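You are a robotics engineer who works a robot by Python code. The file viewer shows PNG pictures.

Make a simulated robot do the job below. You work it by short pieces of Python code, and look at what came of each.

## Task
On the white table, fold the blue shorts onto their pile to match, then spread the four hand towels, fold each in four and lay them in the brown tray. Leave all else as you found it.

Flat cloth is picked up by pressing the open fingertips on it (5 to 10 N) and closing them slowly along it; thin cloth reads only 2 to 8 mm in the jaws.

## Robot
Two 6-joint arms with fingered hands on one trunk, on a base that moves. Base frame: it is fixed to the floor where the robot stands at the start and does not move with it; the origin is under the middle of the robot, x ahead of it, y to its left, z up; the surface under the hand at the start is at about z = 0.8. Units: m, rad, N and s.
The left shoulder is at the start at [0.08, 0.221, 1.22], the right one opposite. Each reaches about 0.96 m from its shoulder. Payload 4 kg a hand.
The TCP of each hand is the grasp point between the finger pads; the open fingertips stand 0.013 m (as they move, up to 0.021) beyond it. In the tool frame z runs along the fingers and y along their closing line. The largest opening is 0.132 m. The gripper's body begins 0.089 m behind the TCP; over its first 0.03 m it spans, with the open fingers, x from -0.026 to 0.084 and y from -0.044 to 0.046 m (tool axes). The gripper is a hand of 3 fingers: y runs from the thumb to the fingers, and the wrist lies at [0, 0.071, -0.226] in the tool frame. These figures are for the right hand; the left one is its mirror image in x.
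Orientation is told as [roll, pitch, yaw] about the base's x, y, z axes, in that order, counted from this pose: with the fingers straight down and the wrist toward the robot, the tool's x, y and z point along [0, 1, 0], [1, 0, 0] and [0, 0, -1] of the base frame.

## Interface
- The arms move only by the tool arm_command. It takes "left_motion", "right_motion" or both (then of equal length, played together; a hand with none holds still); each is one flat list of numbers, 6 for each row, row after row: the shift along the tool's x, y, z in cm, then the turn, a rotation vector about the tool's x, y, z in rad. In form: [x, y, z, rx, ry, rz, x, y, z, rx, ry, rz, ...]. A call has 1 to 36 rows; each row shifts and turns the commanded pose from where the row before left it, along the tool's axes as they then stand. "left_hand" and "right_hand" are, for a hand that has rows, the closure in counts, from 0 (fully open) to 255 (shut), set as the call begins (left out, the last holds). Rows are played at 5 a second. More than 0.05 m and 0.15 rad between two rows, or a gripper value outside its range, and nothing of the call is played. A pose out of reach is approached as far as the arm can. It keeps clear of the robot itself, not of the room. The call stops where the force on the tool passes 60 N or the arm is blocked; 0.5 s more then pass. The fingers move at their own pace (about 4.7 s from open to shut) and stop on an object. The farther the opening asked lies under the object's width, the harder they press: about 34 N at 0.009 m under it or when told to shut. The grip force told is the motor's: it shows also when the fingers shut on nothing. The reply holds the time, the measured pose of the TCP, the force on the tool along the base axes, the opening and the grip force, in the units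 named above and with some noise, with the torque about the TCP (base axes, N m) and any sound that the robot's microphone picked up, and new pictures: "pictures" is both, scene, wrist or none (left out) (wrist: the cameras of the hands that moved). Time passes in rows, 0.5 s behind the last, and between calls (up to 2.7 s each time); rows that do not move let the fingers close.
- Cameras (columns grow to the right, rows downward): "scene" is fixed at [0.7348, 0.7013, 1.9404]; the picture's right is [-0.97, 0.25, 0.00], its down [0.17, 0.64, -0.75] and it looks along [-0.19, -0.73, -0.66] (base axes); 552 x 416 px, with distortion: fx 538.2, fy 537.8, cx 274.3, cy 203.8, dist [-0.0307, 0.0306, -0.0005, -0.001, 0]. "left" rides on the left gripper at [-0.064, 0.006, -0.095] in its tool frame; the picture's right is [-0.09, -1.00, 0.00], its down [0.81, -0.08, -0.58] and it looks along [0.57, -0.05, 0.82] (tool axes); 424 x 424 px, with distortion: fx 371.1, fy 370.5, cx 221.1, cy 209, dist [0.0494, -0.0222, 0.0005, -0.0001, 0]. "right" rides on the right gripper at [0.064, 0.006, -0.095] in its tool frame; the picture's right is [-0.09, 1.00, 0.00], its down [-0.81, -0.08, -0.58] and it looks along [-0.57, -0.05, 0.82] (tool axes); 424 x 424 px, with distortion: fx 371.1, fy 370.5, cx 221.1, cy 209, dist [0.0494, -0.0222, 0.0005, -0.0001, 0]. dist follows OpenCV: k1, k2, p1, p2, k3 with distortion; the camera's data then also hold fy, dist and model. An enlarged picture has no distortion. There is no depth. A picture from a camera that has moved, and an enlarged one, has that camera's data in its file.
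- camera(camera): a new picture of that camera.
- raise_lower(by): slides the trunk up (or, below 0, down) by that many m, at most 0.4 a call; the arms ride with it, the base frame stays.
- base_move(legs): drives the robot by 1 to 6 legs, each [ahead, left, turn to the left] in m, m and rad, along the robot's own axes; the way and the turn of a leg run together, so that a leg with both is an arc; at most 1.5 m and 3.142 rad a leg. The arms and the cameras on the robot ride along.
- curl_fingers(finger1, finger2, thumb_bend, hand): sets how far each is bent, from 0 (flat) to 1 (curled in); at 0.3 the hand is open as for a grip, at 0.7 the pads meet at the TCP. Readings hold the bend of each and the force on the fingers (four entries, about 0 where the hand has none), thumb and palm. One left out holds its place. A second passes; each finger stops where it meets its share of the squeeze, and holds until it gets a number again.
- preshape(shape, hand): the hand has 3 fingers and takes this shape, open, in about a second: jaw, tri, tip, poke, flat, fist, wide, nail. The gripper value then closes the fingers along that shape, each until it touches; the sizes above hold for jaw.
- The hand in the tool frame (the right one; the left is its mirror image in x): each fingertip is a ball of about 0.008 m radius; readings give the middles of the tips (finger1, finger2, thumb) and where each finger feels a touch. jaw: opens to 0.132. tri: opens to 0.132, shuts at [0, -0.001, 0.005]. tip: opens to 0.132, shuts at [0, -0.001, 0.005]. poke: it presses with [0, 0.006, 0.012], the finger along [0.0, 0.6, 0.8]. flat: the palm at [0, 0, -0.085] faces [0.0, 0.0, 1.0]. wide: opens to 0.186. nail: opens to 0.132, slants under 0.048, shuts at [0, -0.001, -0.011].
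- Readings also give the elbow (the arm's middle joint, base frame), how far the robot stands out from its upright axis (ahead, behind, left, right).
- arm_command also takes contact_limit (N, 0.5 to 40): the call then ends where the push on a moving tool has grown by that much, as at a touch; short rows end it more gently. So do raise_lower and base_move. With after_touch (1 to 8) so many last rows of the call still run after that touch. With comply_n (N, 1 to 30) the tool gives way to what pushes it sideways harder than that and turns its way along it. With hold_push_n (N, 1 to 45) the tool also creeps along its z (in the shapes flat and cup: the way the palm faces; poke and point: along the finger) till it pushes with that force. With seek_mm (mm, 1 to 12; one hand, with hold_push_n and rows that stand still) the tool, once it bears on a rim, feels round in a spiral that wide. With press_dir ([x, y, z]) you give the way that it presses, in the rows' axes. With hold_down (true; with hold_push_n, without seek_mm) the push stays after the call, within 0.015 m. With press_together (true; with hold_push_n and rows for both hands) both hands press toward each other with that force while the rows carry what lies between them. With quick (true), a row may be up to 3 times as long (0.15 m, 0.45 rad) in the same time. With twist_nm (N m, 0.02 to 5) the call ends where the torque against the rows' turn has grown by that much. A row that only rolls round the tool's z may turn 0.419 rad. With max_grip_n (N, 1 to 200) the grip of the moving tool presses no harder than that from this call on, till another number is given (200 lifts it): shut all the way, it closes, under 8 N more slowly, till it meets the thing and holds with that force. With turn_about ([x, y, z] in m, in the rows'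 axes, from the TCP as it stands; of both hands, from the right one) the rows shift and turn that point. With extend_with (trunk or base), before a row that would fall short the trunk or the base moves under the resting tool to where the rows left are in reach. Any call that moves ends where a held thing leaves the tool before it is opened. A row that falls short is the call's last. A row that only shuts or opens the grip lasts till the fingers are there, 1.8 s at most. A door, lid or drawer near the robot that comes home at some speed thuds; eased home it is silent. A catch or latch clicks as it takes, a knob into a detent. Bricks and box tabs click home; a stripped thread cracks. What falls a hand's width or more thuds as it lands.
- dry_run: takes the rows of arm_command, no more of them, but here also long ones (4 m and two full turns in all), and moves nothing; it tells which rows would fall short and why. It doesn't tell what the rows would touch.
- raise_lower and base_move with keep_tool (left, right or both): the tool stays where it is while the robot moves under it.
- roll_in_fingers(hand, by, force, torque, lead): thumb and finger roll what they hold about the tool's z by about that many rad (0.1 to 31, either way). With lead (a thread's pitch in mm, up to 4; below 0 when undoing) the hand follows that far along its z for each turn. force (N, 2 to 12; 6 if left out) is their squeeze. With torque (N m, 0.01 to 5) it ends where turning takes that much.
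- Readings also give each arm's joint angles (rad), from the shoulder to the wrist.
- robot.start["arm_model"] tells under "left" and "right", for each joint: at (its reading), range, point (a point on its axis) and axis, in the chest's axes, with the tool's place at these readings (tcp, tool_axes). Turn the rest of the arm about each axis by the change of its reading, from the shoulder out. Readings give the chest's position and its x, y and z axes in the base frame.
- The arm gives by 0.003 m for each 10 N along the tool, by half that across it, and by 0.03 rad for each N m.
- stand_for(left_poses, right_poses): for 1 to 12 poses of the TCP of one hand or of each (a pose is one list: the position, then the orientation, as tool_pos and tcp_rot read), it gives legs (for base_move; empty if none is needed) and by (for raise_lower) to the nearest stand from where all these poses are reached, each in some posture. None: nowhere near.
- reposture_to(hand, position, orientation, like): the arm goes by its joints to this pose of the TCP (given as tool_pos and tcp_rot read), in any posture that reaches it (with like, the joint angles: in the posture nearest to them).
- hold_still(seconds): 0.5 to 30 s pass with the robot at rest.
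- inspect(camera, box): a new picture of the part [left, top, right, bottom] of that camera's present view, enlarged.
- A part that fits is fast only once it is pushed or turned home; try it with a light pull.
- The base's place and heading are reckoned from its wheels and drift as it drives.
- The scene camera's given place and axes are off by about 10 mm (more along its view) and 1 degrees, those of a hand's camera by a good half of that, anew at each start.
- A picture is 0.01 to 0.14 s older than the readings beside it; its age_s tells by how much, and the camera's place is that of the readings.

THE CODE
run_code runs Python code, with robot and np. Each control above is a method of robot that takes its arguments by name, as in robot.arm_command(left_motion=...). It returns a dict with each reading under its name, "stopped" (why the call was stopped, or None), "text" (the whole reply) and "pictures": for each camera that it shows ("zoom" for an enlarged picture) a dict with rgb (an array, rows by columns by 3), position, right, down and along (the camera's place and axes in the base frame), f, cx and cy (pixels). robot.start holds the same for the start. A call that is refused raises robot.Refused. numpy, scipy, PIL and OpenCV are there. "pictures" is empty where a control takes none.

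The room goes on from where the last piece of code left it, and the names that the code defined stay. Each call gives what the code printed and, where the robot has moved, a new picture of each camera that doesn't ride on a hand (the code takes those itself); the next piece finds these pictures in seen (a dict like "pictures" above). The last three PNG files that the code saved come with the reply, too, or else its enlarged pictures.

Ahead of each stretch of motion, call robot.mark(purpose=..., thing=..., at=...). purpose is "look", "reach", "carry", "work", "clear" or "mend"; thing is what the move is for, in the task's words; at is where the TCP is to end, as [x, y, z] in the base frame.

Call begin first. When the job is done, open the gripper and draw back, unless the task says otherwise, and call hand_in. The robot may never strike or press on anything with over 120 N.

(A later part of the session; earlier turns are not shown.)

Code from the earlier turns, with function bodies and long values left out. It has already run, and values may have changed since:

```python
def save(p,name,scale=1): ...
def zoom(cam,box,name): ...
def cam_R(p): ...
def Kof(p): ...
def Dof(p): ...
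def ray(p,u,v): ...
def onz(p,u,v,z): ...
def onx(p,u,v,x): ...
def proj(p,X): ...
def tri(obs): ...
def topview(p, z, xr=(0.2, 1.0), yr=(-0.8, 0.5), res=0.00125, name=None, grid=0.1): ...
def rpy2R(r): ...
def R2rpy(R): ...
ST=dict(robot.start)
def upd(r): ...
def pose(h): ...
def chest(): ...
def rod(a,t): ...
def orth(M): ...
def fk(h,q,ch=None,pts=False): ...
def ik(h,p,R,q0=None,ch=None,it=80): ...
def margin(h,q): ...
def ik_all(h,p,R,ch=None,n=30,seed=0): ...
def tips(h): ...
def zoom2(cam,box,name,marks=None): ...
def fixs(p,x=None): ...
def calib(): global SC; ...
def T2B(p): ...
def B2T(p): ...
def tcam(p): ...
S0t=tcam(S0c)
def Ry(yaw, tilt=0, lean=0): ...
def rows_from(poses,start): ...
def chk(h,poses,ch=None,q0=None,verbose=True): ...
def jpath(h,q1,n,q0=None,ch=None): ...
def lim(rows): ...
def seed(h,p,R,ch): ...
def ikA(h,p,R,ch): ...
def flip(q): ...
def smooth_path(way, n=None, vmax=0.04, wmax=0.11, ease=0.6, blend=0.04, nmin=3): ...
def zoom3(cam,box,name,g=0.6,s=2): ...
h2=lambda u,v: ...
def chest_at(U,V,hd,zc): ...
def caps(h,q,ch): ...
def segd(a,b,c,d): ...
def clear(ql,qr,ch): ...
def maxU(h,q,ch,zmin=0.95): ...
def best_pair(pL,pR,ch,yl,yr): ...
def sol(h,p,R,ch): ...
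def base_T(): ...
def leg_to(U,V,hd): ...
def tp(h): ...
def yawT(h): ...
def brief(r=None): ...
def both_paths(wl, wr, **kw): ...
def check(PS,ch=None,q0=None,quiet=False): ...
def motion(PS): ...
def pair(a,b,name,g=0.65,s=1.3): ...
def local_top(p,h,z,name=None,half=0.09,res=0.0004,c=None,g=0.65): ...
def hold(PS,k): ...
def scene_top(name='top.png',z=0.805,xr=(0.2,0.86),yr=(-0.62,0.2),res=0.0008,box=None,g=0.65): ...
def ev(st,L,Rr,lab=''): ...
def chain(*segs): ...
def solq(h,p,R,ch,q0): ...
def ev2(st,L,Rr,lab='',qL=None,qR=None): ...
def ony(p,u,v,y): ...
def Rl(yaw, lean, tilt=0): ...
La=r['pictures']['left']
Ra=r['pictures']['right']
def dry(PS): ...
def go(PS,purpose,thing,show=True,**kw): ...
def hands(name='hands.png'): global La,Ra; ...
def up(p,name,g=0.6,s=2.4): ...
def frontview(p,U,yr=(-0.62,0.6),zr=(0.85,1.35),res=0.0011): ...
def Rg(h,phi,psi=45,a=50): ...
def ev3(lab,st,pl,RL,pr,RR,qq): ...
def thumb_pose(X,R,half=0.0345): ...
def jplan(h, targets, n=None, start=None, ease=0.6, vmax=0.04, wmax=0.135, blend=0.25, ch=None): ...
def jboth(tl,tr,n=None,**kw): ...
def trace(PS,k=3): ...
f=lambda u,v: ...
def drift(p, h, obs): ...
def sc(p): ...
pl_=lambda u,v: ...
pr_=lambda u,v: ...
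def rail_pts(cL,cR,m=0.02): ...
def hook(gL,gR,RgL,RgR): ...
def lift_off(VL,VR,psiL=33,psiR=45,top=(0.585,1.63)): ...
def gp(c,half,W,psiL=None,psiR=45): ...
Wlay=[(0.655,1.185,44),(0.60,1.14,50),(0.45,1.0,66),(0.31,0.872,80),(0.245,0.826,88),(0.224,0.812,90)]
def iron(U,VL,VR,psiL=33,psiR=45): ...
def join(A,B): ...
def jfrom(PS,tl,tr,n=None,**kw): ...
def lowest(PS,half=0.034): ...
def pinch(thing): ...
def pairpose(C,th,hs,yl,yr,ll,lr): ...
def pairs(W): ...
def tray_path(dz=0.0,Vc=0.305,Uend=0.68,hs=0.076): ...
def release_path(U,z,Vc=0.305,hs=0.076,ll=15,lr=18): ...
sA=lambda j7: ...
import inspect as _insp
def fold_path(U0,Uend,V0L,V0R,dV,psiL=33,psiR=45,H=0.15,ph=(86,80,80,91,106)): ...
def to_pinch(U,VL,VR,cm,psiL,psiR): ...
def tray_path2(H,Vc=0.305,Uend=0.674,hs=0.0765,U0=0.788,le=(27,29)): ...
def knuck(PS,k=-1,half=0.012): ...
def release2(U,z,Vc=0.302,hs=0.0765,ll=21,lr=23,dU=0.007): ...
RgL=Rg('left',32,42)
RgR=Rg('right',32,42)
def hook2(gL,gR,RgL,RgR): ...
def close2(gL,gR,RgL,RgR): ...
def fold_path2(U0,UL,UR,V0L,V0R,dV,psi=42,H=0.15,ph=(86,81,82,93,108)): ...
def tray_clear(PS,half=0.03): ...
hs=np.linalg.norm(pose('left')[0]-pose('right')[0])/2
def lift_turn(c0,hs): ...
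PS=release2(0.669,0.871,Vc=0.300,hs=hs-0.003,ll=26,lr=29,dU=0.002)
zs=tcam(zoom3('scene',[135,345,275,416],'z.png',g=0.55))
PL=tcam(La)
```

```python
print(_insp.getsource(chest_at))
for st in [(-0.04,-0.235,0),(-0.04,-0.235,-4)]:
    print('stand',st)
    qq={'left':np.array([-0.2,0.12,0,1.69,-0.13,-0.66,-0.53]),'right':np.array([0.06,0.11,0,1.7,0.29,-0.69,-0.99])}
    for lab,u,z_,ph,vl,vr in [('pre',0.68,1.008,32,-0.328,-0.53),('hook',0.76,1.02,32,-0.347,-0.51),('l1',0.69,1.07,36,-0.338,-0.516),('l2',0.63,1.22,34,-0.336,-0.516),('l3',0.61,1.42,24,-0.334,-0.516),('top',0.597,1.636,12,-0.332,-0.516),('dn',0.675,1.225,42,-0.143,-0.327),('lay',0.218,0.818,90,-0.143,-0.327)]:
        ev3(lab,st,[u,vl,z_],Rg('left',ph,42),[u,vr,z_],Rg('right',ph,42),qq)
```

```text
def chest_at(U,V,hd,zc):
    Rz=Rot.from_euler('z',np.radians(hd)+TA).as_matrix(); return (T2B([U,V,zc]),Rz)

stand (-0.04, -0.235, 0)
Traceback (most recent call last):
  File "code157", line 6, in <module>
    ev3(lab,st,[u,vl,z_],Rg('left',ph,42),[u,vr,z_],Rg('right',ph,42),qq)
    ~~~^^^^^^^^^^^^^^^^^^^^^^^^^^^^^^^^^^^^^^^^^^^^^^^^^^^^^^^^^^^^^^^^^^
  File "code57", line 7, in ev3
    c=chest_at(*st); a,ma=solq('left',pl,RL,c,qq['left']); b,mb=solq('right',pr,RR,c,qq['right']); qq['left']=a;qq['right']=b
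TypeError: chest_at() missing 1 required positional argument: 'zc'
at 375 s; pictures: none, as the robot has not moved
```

```python
for st in [(-0.04,-0.235,0,1.36),(-0.04,-0.235,-4,1.36)]:
    print('stand',st)
    qq={'left':np.array([-0.2,0.12,0,1.69,-0.13,-0.66,-0.53]),'right':np.array([0.06,0.11,0,1.7,0.29,-0.69,-0.99])}
    for lab,u,z_,ph,vl,vr in [('pre',0.68,1.008,32,-0.328,-0.53),('hook',0.76,1.02,32,-0.347,-0.51),('l1',0.69,1.07,36,-0.338,-0.516),('l2',0.63,1.22,34,-0.336,-0.516),('l3',0.61,1.42,24,-0.334,-0.516),('top',0.597,1.636,12,-0.332,-0.516),('dn',0.675,1.225,42,-0.143,-0.327),('lay',0.218,0.818,90,-0.143,-0.327)]:
        ev3(lab,st,[u,vl,z_],Rg('left',ph,42),[u,vr,z_],Rg('right',ph,42),qq)
print({k:v for k,v in ST.items() if 'stand' in k or 'out' in k})
```

```text
stand (-0.04, -0.235, 0, 1.36)
pre       m 1.09 0.99 cl 0.143 [-0.5   0.27  1.47 -0.53 -0.7  -0.09] [ 0.36  0.2   1.58  0.65 -0.79 -1.38] el [ 0.16 -0.08  1.01] [ 0.14 -0.49  1.  ] mU 0.70 0.70
hook      m 1.11 1.24 cl 0.104 [-0.46  0.51  1.14 -0.54 -0.61 -0.07] [ 0.27  0.39  1.33  0.58 -0.7  -1.31] el [ 0.23 -0.11  1.05] [ 0.21 -0.5   1.03] mU 0.78 0.78
l1        m 0.98 0.84 cl 0.119 [-0.5   0.35  1.59 -0.4  -0.94 -0.23] [ 0.32  0.25  1.73  0.47 -1.01 -1.16] el [ 0.18 -0.09  1.02] [ 0.16 -0.5   1.01] mU 0.71 0.71
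l2        m 0.58 0.44 cl 0.121 [-0.56  0.4   1.98 -0.4  -1.33 -0.37] [ 0.37  0.31  2.12  0.45 -1.4  -0.99] el [ 0.19 -0.11  1.03] [ 0.18 -0.51  1.02] mU 0.65 0.65
l3        m 0.45 0.34 cl 0.123 [-0.59  0.72  2.09 -0.45 -1.56 -0.54] [ 0.39  0.67  2.23  0.49 -1.65 -0.81] el [ 0.27 -0.17  1.1 ] [ 0.28 -0.56  1.09] mU 0.63 0.63
top       m 0.41 0.31 cl 0.125 [-0.59  1.16  1.92 -0.47 -1.6  -0.69] [ 0.4   1.14  2.05  0.52 -1.7  -0.69] el [ 0.33 -0.21  1.25] [ 0.37 -0.59  1.24] mU 0.62 0.62
dn        m 0.48 0.48 cl 0.125 [-0.1   0.44  2.06  0.03 -1.53 -0.67] [-0.1   0.44  2.06  0.03 -1.53 -0.67] el [ 0.23 -0.03  1.04] [ 0.23 -0.44  1.04] mU 0.70 0.70
lay       m 0.24 0.24 cl 0.124 [-0.47 -0.8   2.32  0.05 -1.35 -0.27] [-0.47 -0.8   2.32  0.05 -1.35 -0.27] el [-0.18  0.1   1.07] [-0.18 -0.56  1.07] mU 0.19 0.19
stand (-0.04, -0.235, -4, 1.36)
pre       m 1.03 1.03 cl 0.143 [-0.43  0.23  1.53 -0.53 -0.72 -0.1 ] [ 0.27  0.23  1.53  0.63 -0.77 -1.36] el [ 0.16 -0.08  1.  ] [ 0.14 -0.5   1.  ] mU 0.70 0.70
hook      m 1.19 1.23 cl 0.104 [-0.39  0.46  1.23 -0.52 -0.63 -0.09] [ 0.18  0.44  1.27  0.58 -0.67 -1.31] el [ 0.23 -0.11  1.04] [ 0.21 -0.51  1.04] mU 0.78 0.78
l1        m 0.92 0.89 cl 0.119 [-0.44  0.31  1.65 -0.4  -0.96 -0.24] [ 0.23  0.29  1.68  0.46 -0.99 -1.15] el [ 0.18 -0.09  1.01] [ 0.16 -0.5   1.01] mU 0.71 0.71
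l2        m 0.53 0.49 cl 0.121 [-0.5   0.37  2.04 -0.4  -1.36 -0.37] [ 0.28  0.34  2.08  0.43 -1.38 -0.98] el [ 0.2  -0.11  1.02] [ 0.17 -0.52  1.02] mU 0.65 0.65
l3        m 0.42 0.38 cl 0.123 [-0.53  0.7   2.14 -0.45 -1.59 -0.56] [ 0.3   0.68  2.18  0.47 -1.62 -0.82] el [ 0.28 -0.17  1.1 ] [ 0.27 -0.56  1.09] mU 0.63 0.63
top       m 0.37 0.34 cl 0.125 [-0.53  1.15  1.97 -0.48 -1.64 -0.71] [ 0.3   1.15  2.01  0.49 -1.67 -0.71] el [ 0.35 -0.22  1.24] [ 0.35 -0.59  1.24] mU 0.62 0.62
dn        m 0.45 0.51 cl 0.125 [-0.02  0.41  2.11  0.04 -1.55 -0.67] [-0.18  0.47  2.    0.03 -1.5  -0.67] el [ 0.24 -0.04  1.03] [ 0.22 -0.44  1.04] mU 0.70 0.70
lay       m 0.23 0.26 cl 0.124 [-0.42 -0.85  2.33  0.04 -1.32 -0.25] [-0.51 -0.75  2.31  0.05 -1.39 -0.3 ] el [-0.17  0.1   1.08] [-0.19 -0.56  1.06] mU 0.19 0.19
{'stands out': [0.74, 0.29, 0.3, 0.31], "left joints allow a turn about the tool's z of": [1.571, -0.349], "right joints allow a turn about the tool's z of": [2.443, -3.491], 'left hand out of reach, approached as far as the arm can': "row 22 (row 22: the arm would meet the robot's body; short by 0.012 m and 0.0 rad)"}
at 375 s; pictures: none, as the robot has not moved
```

```python
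print('crate',onz(S0t,487,150,0.0),onz(S0t,510,170,0.0))
leg=leg_to(-0.038,-0.228,0.5); print(leg)
robot.mark(purpose='reach',thing='purple hand towel',at=[float(x) for x in T2B([0.67,-0.12,0.995])])
r=upd(robot.base_move(legs=[leg])); brief(r); hands()
b=base_T()
PS=jboth([([0.65,-0.25,1.01],Rl(60,55)),([0.68,-0.326,1.008],RgL)],[([0.68,-0.53,1.012],RgR)])
q=check(PS); lowest(PS); print(dry(PS))
zs=tcam(zoom3('scene',[135,65,215,205],'z.png',g=0.6))
```

```text
crate [-1.04  -1.783 -0.   ] [-1.095 -1.571 -0.   ]
[-0.052807540518303296, -0.37446186367295686, -0.16760765716752365]
t 377.4 base [-0.042 -0.228  0.076] chest z 1.360
  left [ 0.667 -0.118  0.994] yaw 138 z [ 0.41  -0.078 -0.909] F [1.5 4.6 2. ] w 0.0319 g 0.0 ff [0.1, 0.1, 0.1, 0.0, 0.0, 0.0] q [-0.1   0.38  1.75  0.44 -1.13  2.49]
  right [ 0.634 -0.302  0.995] yaw -1 z [ 0.804 -0.148 -0.576] F [ 0.6 -1.2 -1.1] w 0.0308 g 0.0 ff [0.1, 0.0, 0.1, 0.0, 0.0, 0.0] q [-0.38  0.39  1.76 -0.2  -1.95  0.4 ]
left n 32 err 0.0002 margin 0.56 dq 0.12 maxU 0.721 elbow 1.01 [-0.505  0.272  1.48  -0.542 -0.71  -0.085]
right n 32 err 0.0002 margin 0.07 dq 0.08 maxU 0.724 elbow 1.00 [ 0.374  0.195  1.593  0.653 -0.809 -1.378]
clearance min 0.028 at 12, end 0.145
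left lowest [0.965, 0.964, 0.965, 0.968, 0.974, 0.983, 0.983, 0.982, 0.977, 0.964, 0.954, 0.948, 0.943, 0.94, 0.938, 0.936]
right lowest [0.954, 0.951, 0.947, 0.943, 0.939, 0.933, 0.929, 0.926, 0.924, 0.925, 0.927, 0.929, 0.932, 0.935, 0.937, 0.939]
True
at 377 s; pictures: scene, hands.png, z.png
```

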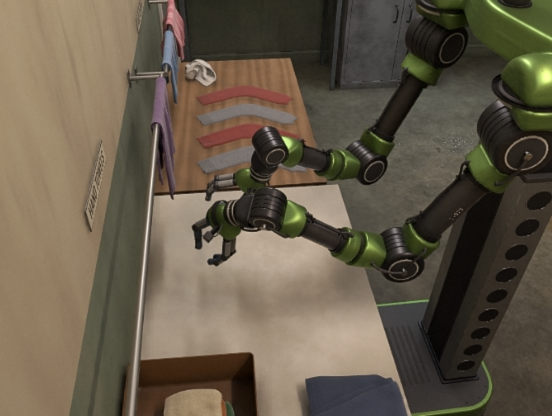

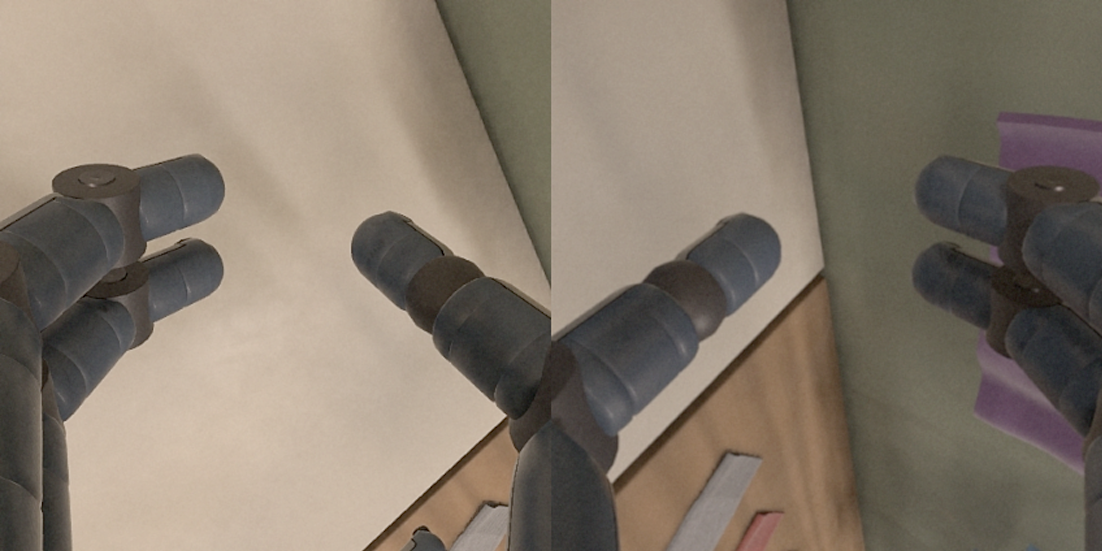

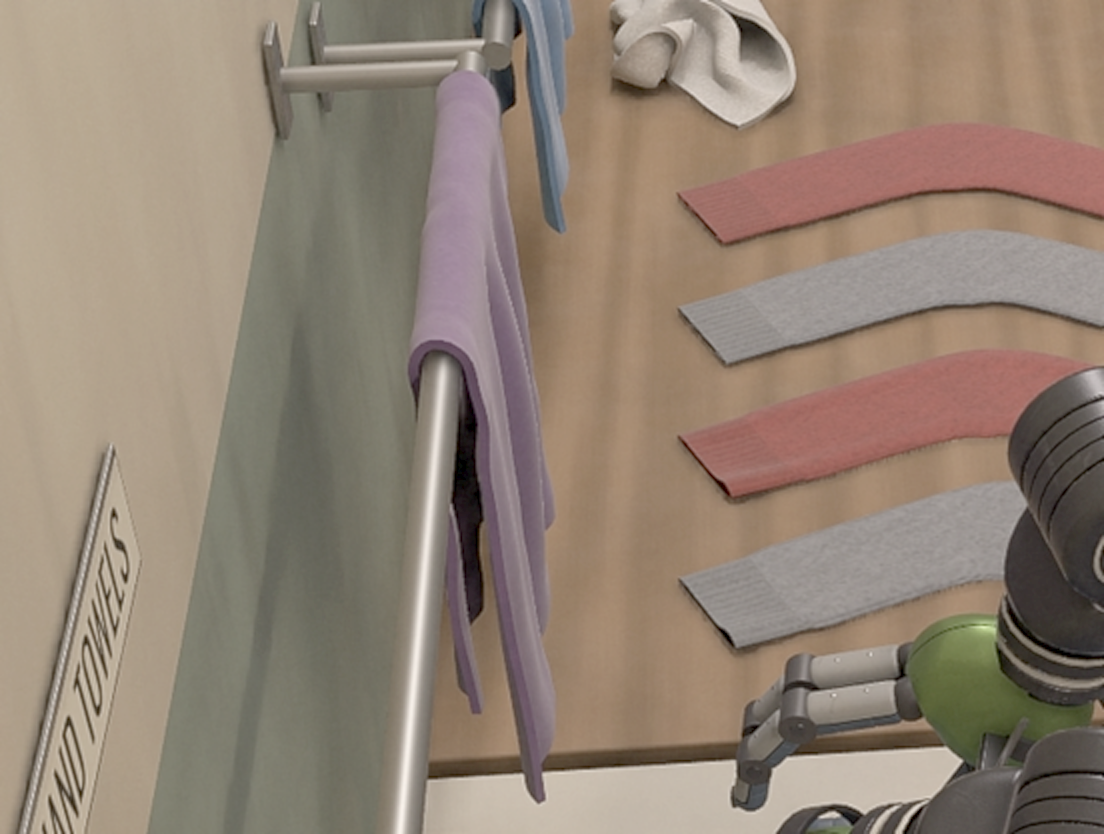

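```python
PR0=tcam(Ra)
PS=jboth([([0.65,-0.21,1.01],Rl(60,55)),([0.68,-0.326,1.008],RgL)],[([0.68,-0.53,1.012],RgR)])
q=check(PS)
go(PS,'reach','purple hand towel',left_hand=110,right_hand=110)
zs=tcam(zoom3('scene',[140,120,220,230],'z.png',g=0.6))
```

```text
left n 32 err 0.0002 margin 0.56 dq 0.12 maxU 0.723 elbow 1.01 [-0.505  0.272  1.48  -0.542 -0.71  -0.085]
right n 32 err 0.0002 margin 0.07 dq 0.08 maxU 0.724 elbow 1.00 [ 0.374  0.195  1.593  0.653 -0.809 -1.378]
clearance min 0.054 at 8, end 0.145
t 385.3 base [-0.04  -0.228 -0.095] chest z 1.360
  left [ 0.68  -0.328  1.008] yaw -133 z [ 0.846 -0.514  0.143] F [1.1 1.  1.7] w 0.0745 g 0.0 ff [0.0, 0.0, 0.1, 0.1, 0.0, 0.0] q [-0.5   0.26  1.5  -0.53 -0.71 -0.09]
  right [ 0.679 -0.532  1.012] yaw 133 z [0.847 0.512 0.141] F [-0.2  0.9 -2.2] w 0.0749 g 0.1 ff [0.0, 0.1, 0.0, 0.1, 0.0, 0.0] q [ 0.37  0.19  1.61  0.64 -0.82 -1.37]
at 385 s; pictures: scene, hands.png, z.png
```

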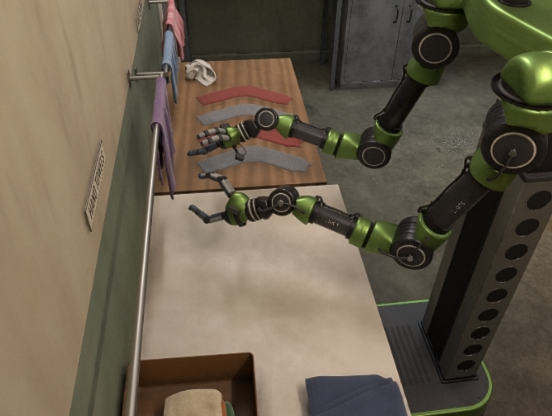

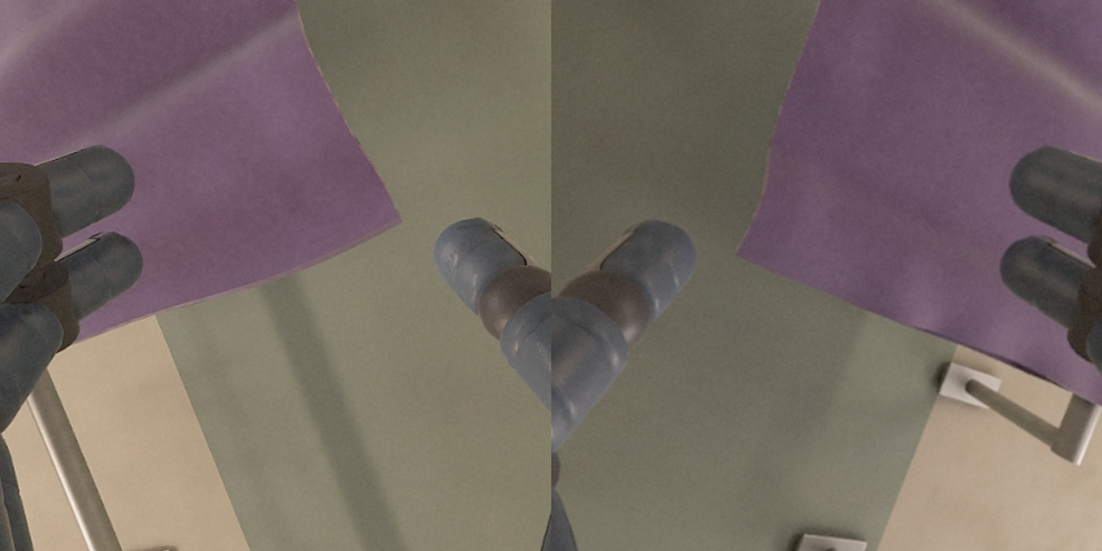

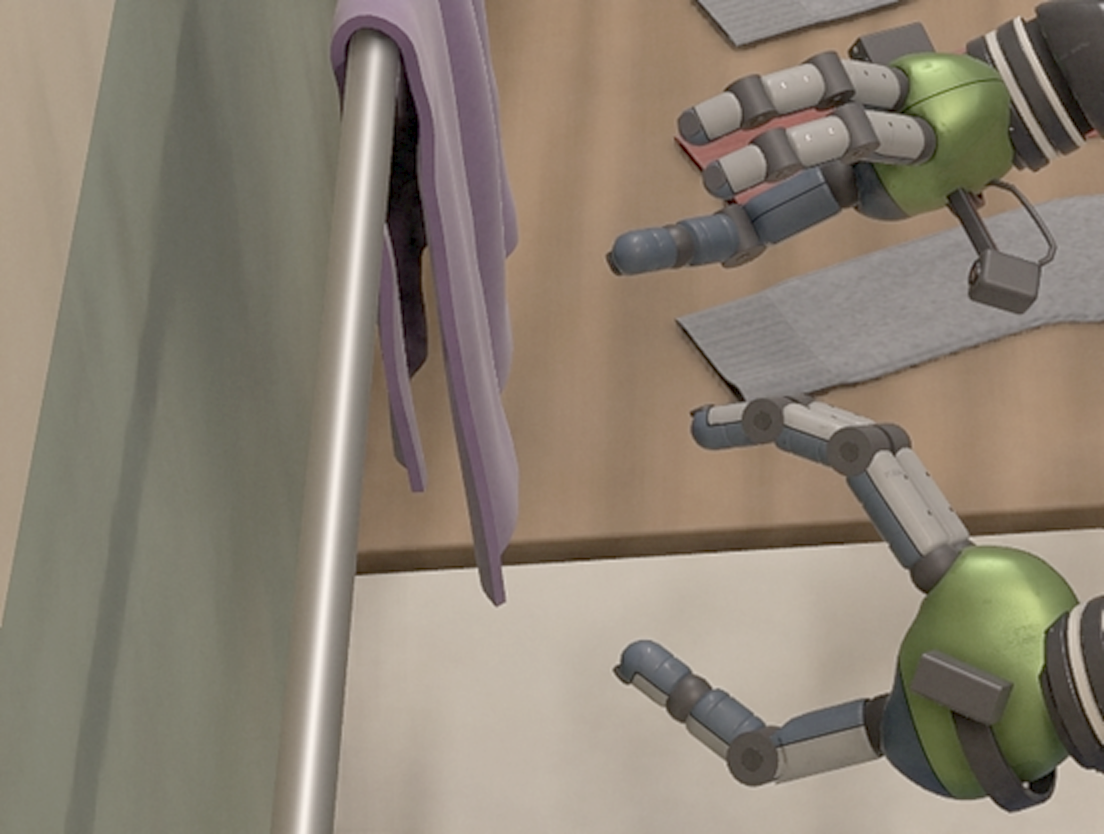

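```python
PL=tcam(La); PR=tcam(Ra)
Xt,e=tri([(PR,*pr_(662,253)),(zs,*h2(633,252))]); print('R thumb',Xt,e,'told',B2T(tips('right'))[2])
Xt2,e=tri([(PL,*pl_(467,252)),(zs,*h2(643,662))]); print('L thumb',Xt2,e,'told',B2T(tips('left'))[2])
print('purple L',tri([(PL,*pl_(399,220)),(zs,*h2(500,603))]), tri([(PL,*pl_(399,220)),(PR0,*pr_(999,115))]))
print('purple R',tri([(PR,*pr_(737,254)),(PR0,*pr_(975,412))]))
for u in (0.755,0.765): print(onx(PR,*pr_(737,254),u))
```

```text
R thumb [ 0.712 -0.547  0.977] [array([1.1, 1.4]), array([-0.1,  0.6])] told [ 0.7   -0.55   0.975]
L thumb [ 0.708 -0.311  0.969] [array([8.9, 3.2]), array([-0.4, -4.3])] told [ 0.701 -0.31   0.971]
purple L (array([ 0.757, -0.324,  0.99 ]), [array([6.5, 2.2]), array([ 0.2, -4.6])]) (array([ 0.756, -0.324,  0.99 ]), [array([6. , 2.3]), array([3.2, 4.6])])
purple R (array([ 0.753, -0.542,  1.002]), [array([-3.8, -2.7]), array([1.9, 1.8])])
[ 0.755 -0.543  1.004]
[ 0.765 -0.544  1.006]
at 385 s; pictures: none, as the robot has not moved
```

```python
def hook3(gL,gR,RgL,RgR):
    f=lambda g,s,R:[(g+[-0.035,s*0.008,-0.008],R),(g+[-0.002,s*0.002,-0.007],R),(g+[0.001,-s*0.011,0.009],R)]
    return chain((f(gL,1,RgL),f(gR,-1,RgR),dict(vmax=0.014,blend=0.005,ease=0.6)))
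gL,gR=rail_pts([0.755,-0.324,0.991],[0.756,-0.543,1.003]); print(gL,gR)
PS=hook3(gL,gR,RgL,RgR); q=check(PS)
go(PS,'reach','purple hand towel')
zs=tcam(zoom3('scene',[145,135,205,215],'z.png',g=0.6))
print(B2T(tips('left')),B2T(tips('right')))
```

```text
[ 0.755 -0.344  1.011] [ 0.756 -0.523  1.023]
left n 9 err 0.0002 margin 1.11 dq 0.06 maxU 0.779 elbow 1.01 [-0.478  0.509  1.155 -0.566 -0.621 -0.045]
right n 9 err 0.0001 margin 0.99 dq 0.05 maxU 0.780 elbow 1.00 [ 0.28   0.384  1.385  0.565 -0.741 -1.287]
clearance min 0.098 at 8, end 0.098
t 387.6 base [-0.04  -0.228 -0.095] chest z 1.360
  left [ 0.756 -0.355  1.02 ] yaw -133 z [ 0.846 -0.514  0.143] F [0.9 1.5 0.5] w 0.0745 g 0.1 ff [0.0, 0.0, 0.1, 0.0, 0.1, 0.1] q [-0.48  0.5   1.18 -0.56 -0.63 -0.05]
  right [ 0.757 -0.512  1.032] yaw 133 z [0.845 0.514 0.147] F [-0.2  1.1 -2.1] w 0.0749 g 0.0 ff [0.1, 0.0, 0.1, 0.1, 0.0, 0.1] q [ 0.28  0.38  1.4   0.57 -0.74 -1.29]
[[ 0.738 -0.386  1.05 ]
 [ 0.746 -0.368  1.064]
 [ 0.778 -0.338  0.983]] [[ 0.739 -0.482  1.062]
 [ 0.747 -0.499  1.076]
 [ 0.778 -0.53   0.996]]
at 388 s; pictures: scene, hands.png, z.png
```

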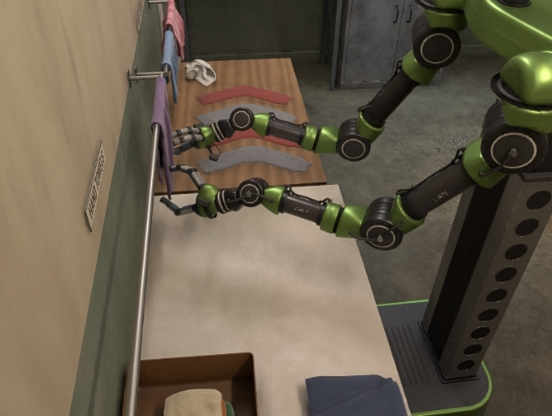

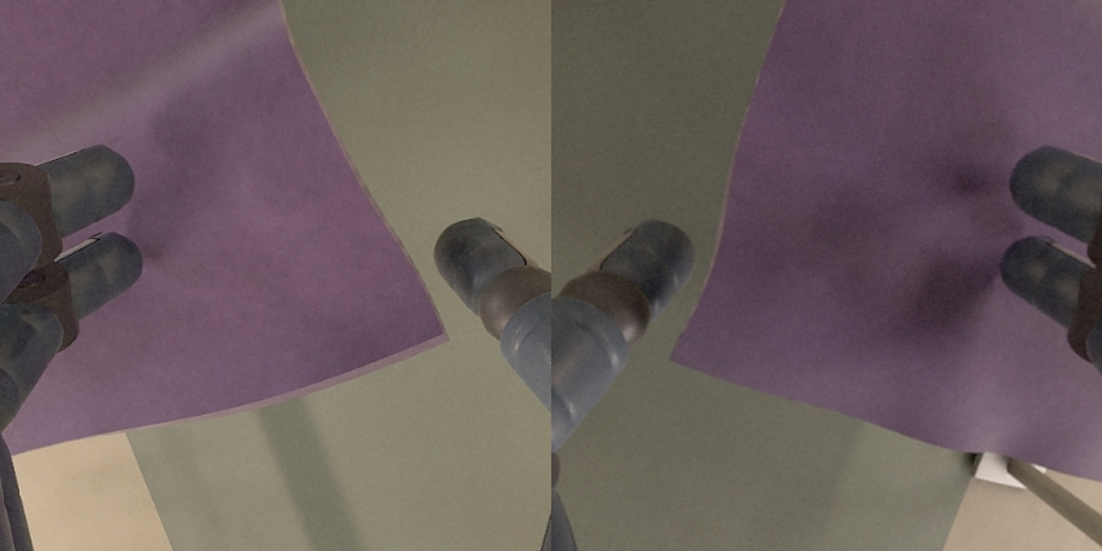

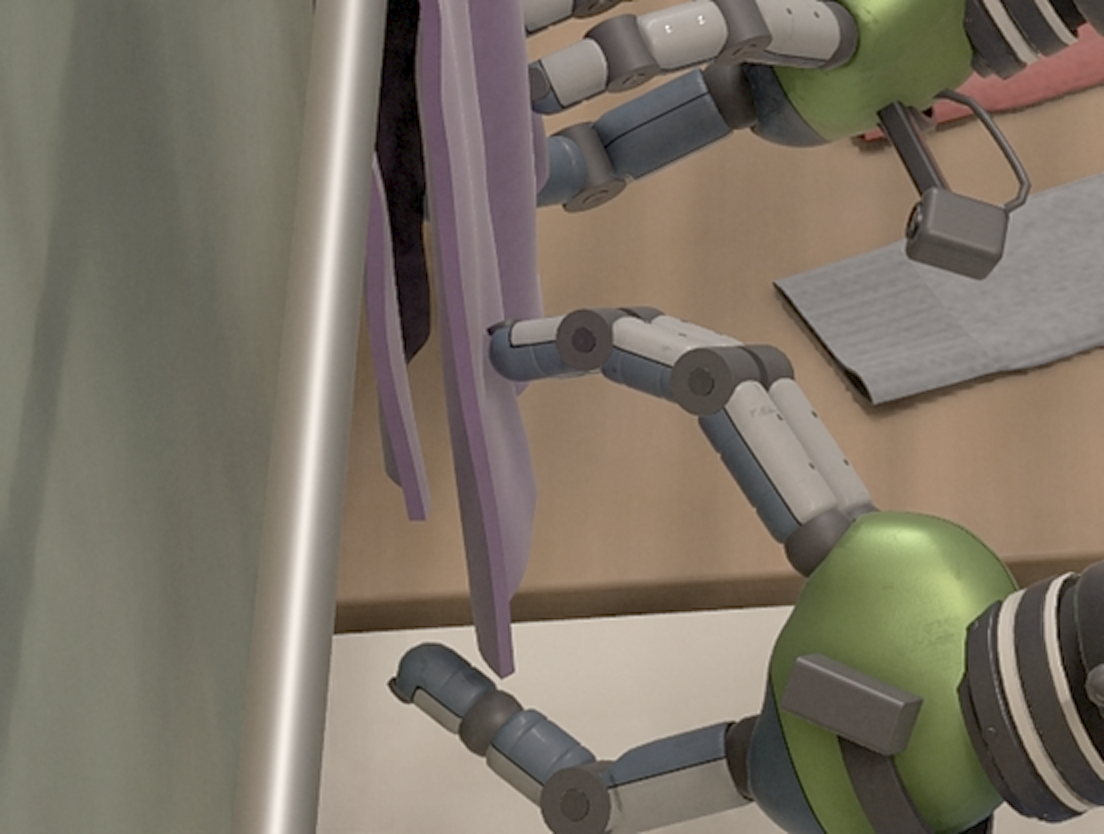

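```python
PS=chain(([(gL+[0.002,-0.005,0.008],RgL)],[(gR+[0.003,0.003,0.005],RgR)],dict(n=4,ease=0.0)),([(gL+[-0.004,-0.001,0.002],RgL)],[(gR+[-0.003,0.001,0.001],RgR)],dict(n=9,ease=0.0)))
go(PS,'reach','purple hand towel',left_hand=255,right_hand=255)
zs=tcam(zoom3('scene',[145,135,205,215],'z.png',g=0.6))
```

```text
t 391.3 base [-0.04  -0.228 -0.095] chest z 1.360
  left [ 0.751 -0.345  1.012] yaw -133 z [ 0.847 -0.514  0.138] F [1.4 0.9 1.5] w 0.0000 g 34.4 ff [0.0, 0.1, 0.0, 0.0, 0.0, 0.0] q [-0.47  0.47  1.21 -0.53 -0.63 -0.08]
  right [ 0.754 -0.522  1.024] yaw 133 z [0.846 0.515 0.139] F [ 0.   1.6 -1.5] w 0.0000 g 33.5 ff [0.0, 0.0, 0.0, 0.0, 0.0, 0.0] q [ 0.3   0.38  1.39  0.6  -0.75 -1.32]
at 392 s; pictures: scene, hands.png, z.png
```

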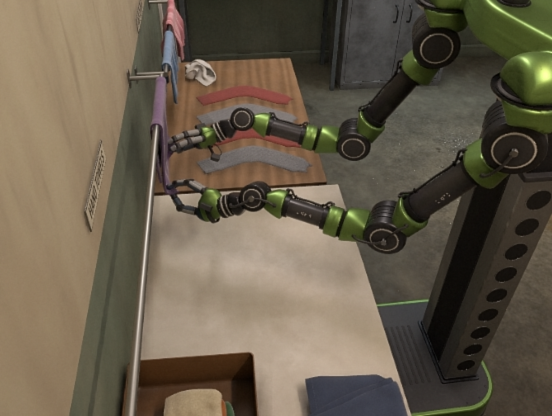

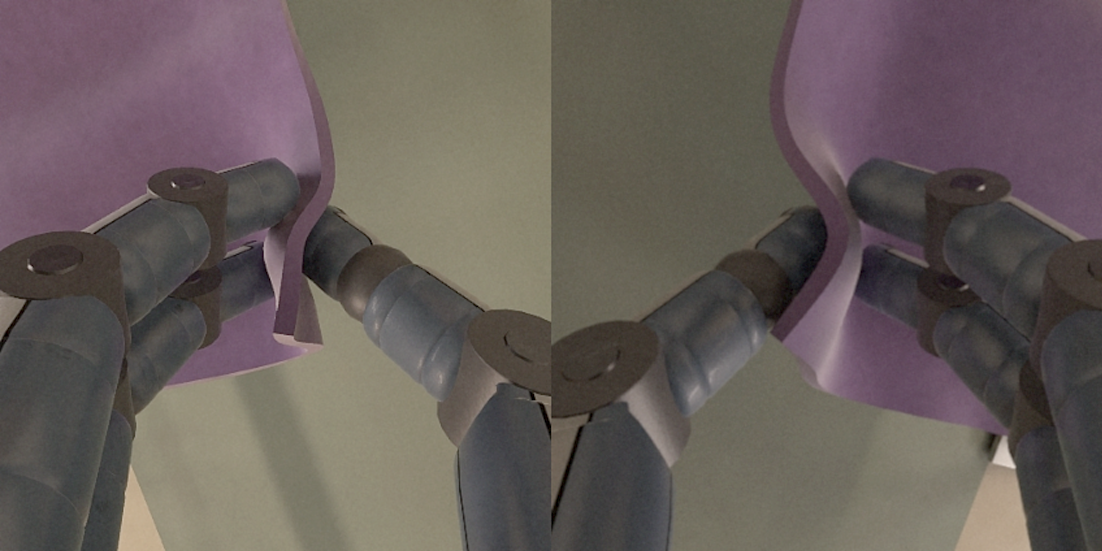

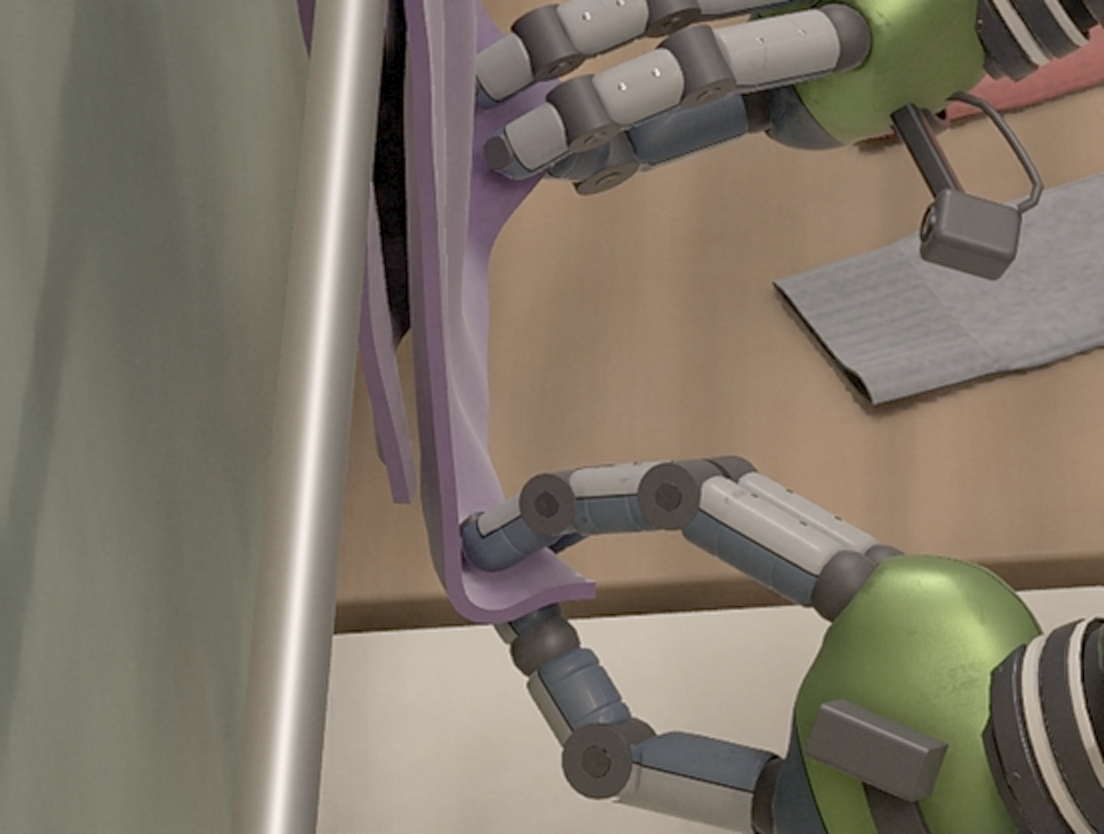

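```python
PS=lift_off(-0.343,-0.516,42,42,top=(0.597,1.636))
q=check(PS)
go(PS,'carry','purple hand towel')
```

```text
left n 30 err 0.0002 margin 0.40 dq 0.08 maxU 0.768 elbow 1.02 [-0.609  1.162  1.92  -0.491 -1.597 -0.688]
right n 30 err 0.0002 margin 0.30 dq 0.07 maxU 0.771 elbow 1.01 [ 0.42   1.15   2.053  0.54  -1.702 -0.685]
clearance min 0.114 at 6, end 0.126
t 398.8 base [-0.04  -0.228 -0.095] chest z 1.360
  left [ 0.595 -0.34   1.636] yaw -146 z [ 0.747 -0.512  0.424] F [1.5 2.2 1.1] w 0.0000 g 34.2 ff [0.0, 0.1, 0.0, 0.0, 0.1, 0.0] q [-0.62  1.16  1.93 -0.51 -1.61 -0.69]
  right [ 0.595 -0.519  1.636] yaw 146 z [0.751 0.506 0.424] F [-0.6  2.  -2.6] w 0.0000 g 33.7 ff [0.0, 0.0, 0.0, 0.1, 0.0, 0.0] q [ 0.41  1.15  2.08  0.53 -1.72 -0.67]
at 399 s; pictures: scene, hands.png
```

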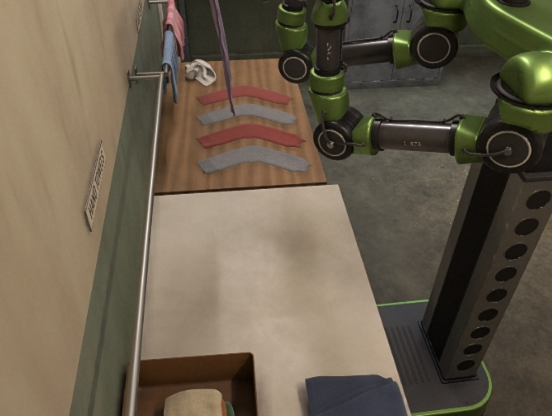

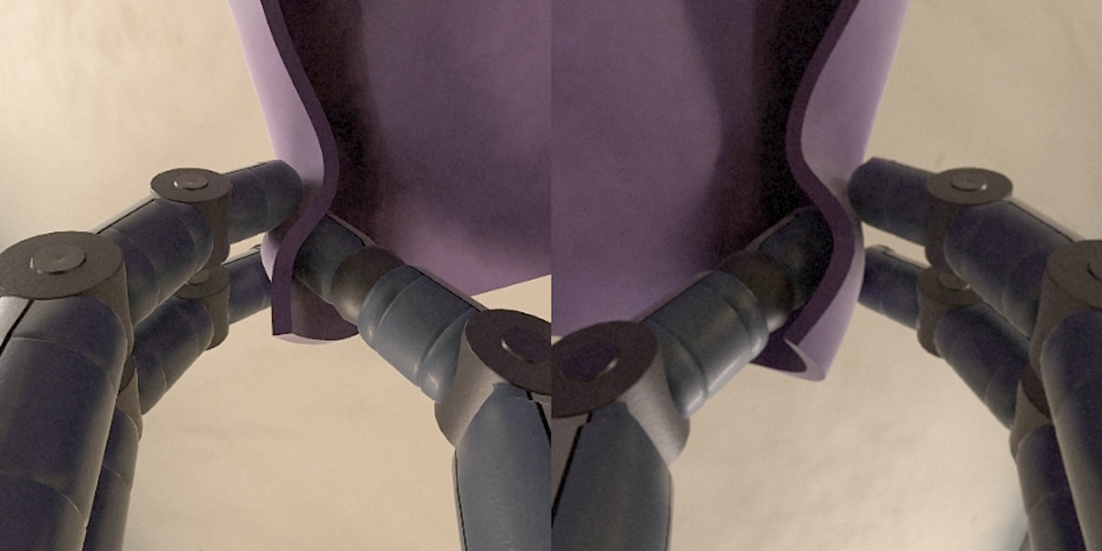

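```python
c=-0.229; half=0.091
wl,wr=gp(c,half,[(0.645,1.40,28),(0.671,1.225,42)],42,42)
wl[0][0][1]-=0.06; wr[0][0][1]-=0.06
PS=chain((wl,wr,dict(vmax=0.028,ease=0.7,blend=0.05)))
q=check(PS)
go(PS,'carry','purple hand towel')
Wl=[(u-0.004,z_,ph) for u,z_,ph in Wlay[:-1]]+[(0.214,0.818,90)]
wl,wr=gp(c,half,Wl,42,42)
PS=chain((wl,wr,dict(vmax=0.024,wmax=0.08,ease=0.7,blend=0.03)))
q=check(PS); print(dry(PS))
```

```text
left n 21 err 0.0001 margin 0.33 dq 0.05 maxU 0.694 elbow 1.03 [-0.094  0.424  2.089  0.04  -1.54  -0.673]
right n 21 err 0.0002 margin 0.25 dq 0.05 maxU 0.694 elbow 1.03 [-0.118  0.427  2.084  0.018 -1.539 -0.66 ]
clearance min 0.120 at 0, end 0.123
t 407.1 base [-0.04  -0.228 -0.095] chest z 1.360
  left [ 0.67  -0.137  1.225] yaw -120 z [ 0.859 -0.513 -0.005] F [ 0.6 -0.4  1.1] w 0.0000 g 33.9 ff [0.0, 0.1, 0.0, 0.1, 0.0, 0.0] q [-0.09  0.42  2.1   0.04 -1.54 -0.68]
  right [ 0.671 -0.322  1.224] yaw 121 z [ 0.854  0.52  -0.007] F [ 0.3  1.4 -1.5] w 0.0000 g 34.1 ff [0.0, 0.1, 0.0, 0.2, 0.0, 0.0] q [-0.11  0.42  2.09  0.03 -1.54 -0.68]
left n 33 err 0.0002 margin 0.13 dq 0.06 maxU 0.690 elbow 0.98 [-0.477 -0.824  2.33   0.045 -1.337 -0.262]
right n 33 err 0.0002 margin 0.14 dq 0.06 maxU 0.691 elbow 0.98 [-0.542 -0.814  2.326  0.034 -1.341 -0.196]
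clearance min 0.123 at 6, end 0.123
True
at 408 s; pictures: scene, hands.png
```

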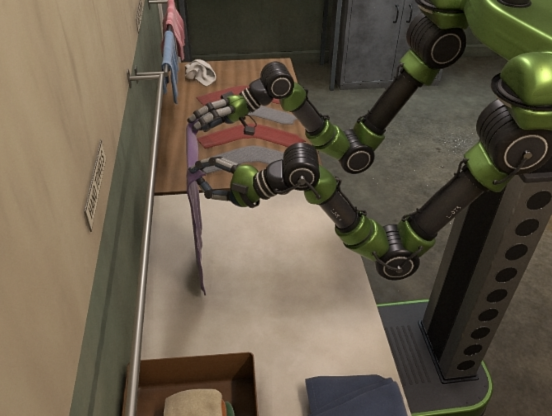

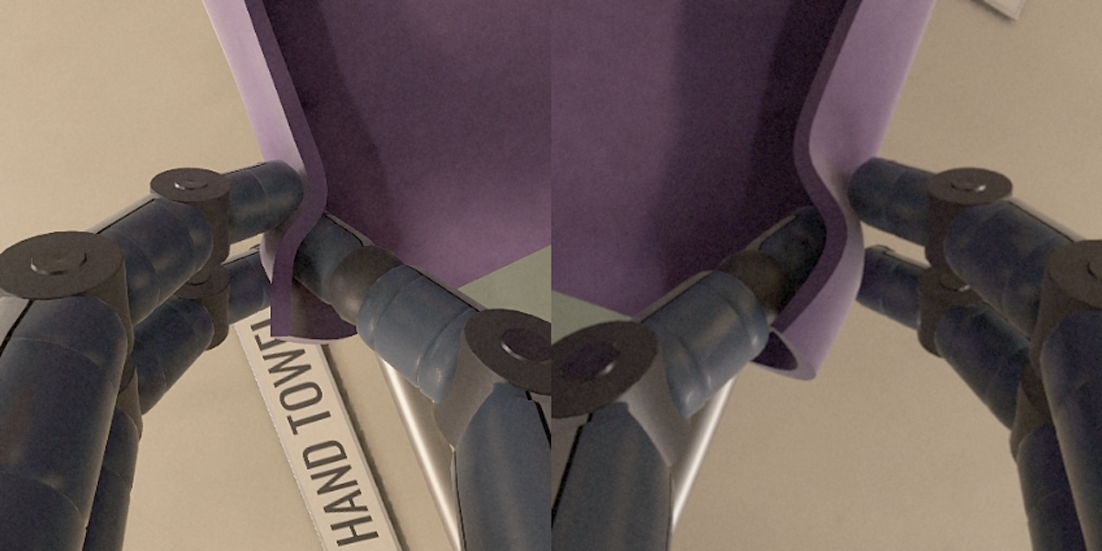

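```python
go(PS,'work','purple hand towel')
p=scene_top('top.png',z=0.806,xr=(0.15,0.8),yr=(-0.48,0.02),g=0.7)
```

```text
t 415.5 base [-0.04  -0.228 -0.095] chest z 1.360
  left [ 0.213 -0.139  0.819] yaw -42 z [ 0.569 -0.511 -0.644] F [ 0.1 -0.8  0.7] w 0.0000 g 33.7 ff [0.1, 0.0, 0.0, 0.0, 0.0, 0.1] q [-0.49 -0.82  2.33  0.04 -1.34 -0.24]
  right [ 0.213 -0.316  0.819] yaw 41 z [ 0.57   0.512 -0.643] F [ 0.4 -0.2 -0.7] w 0.0000 g 34.2 ff [0.0, 0.0, 0.0, 0.0, 0.0, 0.1] q [-0.59 -0.81  2.33  0.03 -1.35 -0.14]
at 416 s; pictures: scene, hands.png, top.png
```

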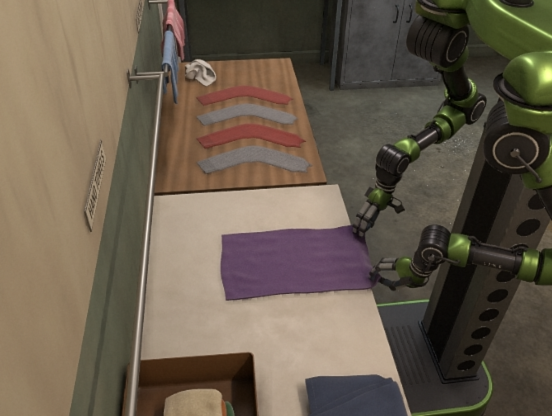

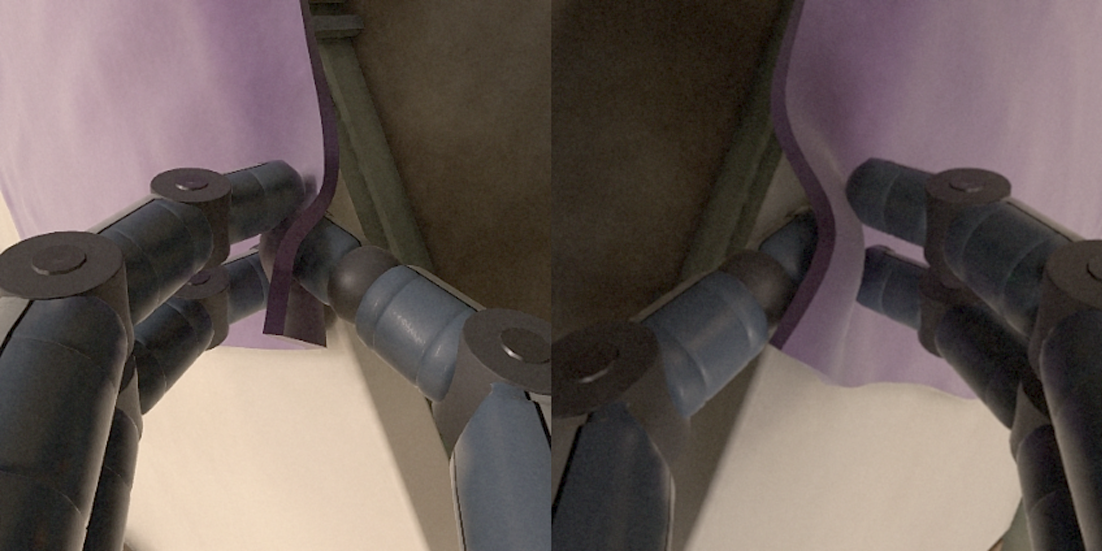

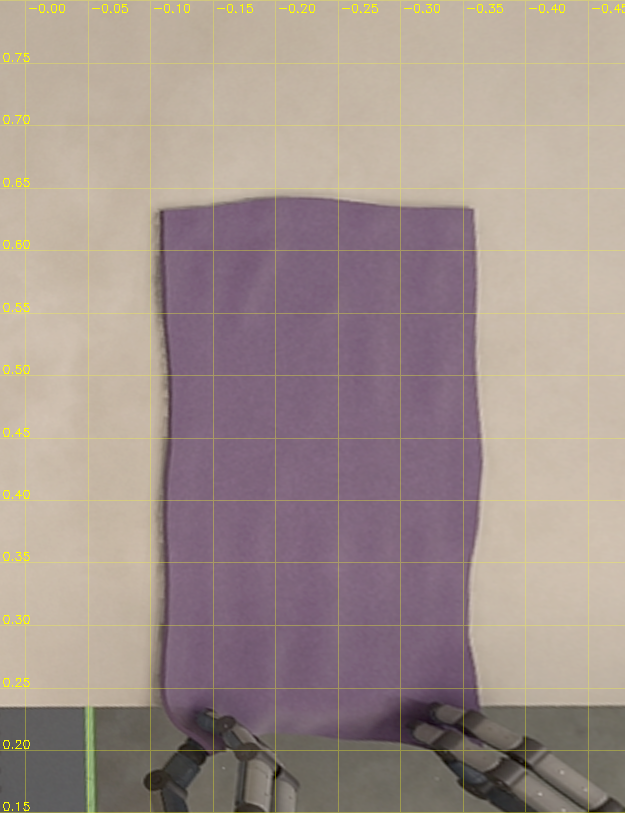

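```python
robot.mark(purpose='clear',thing='purple hand towel',at=[float(x) for x in pose('left')[0]])
m=[0]*6*7
r=upd(robot.arm_command(left_motion=m,right_motion=m,left_hand=180,right_hand=180)); brief(r); hands()
p=scene_top('top.png',z=0.806,xr=(0.15,0.8),yr=(-0.48,0.02),g=0.7)
```

```text
t 417.7 base [-0.04  -0.228 -0.095] chest z 1.360
  left [ 0.213 -0.139  0.819] yaw -42 z [ 0.568 -0.511 -0.646] F [ 0.1 -0.8  0.5] w 0.0403 g 0.1 ff [0.2, 0.0, 0.0, 0.0, 0.0, 0.0] q [-0.49 -0.82  2.33  0.04 -1.34 -0.24]
  right [ 0.213 -0.315  0.819] yaw 41 z [ 0.57   0.512 -0.643] F [ 0.2 -0.3 -0.7] w 0.0395 g 0.0 ff [0.0, 0.0, 0.0, 0.0, 0.1, 0.1] q [-0.59 -0.81  2.33  0.03 -1.35 -0.14]
at 418 s; pictures: scene, hands.png, top.png
```

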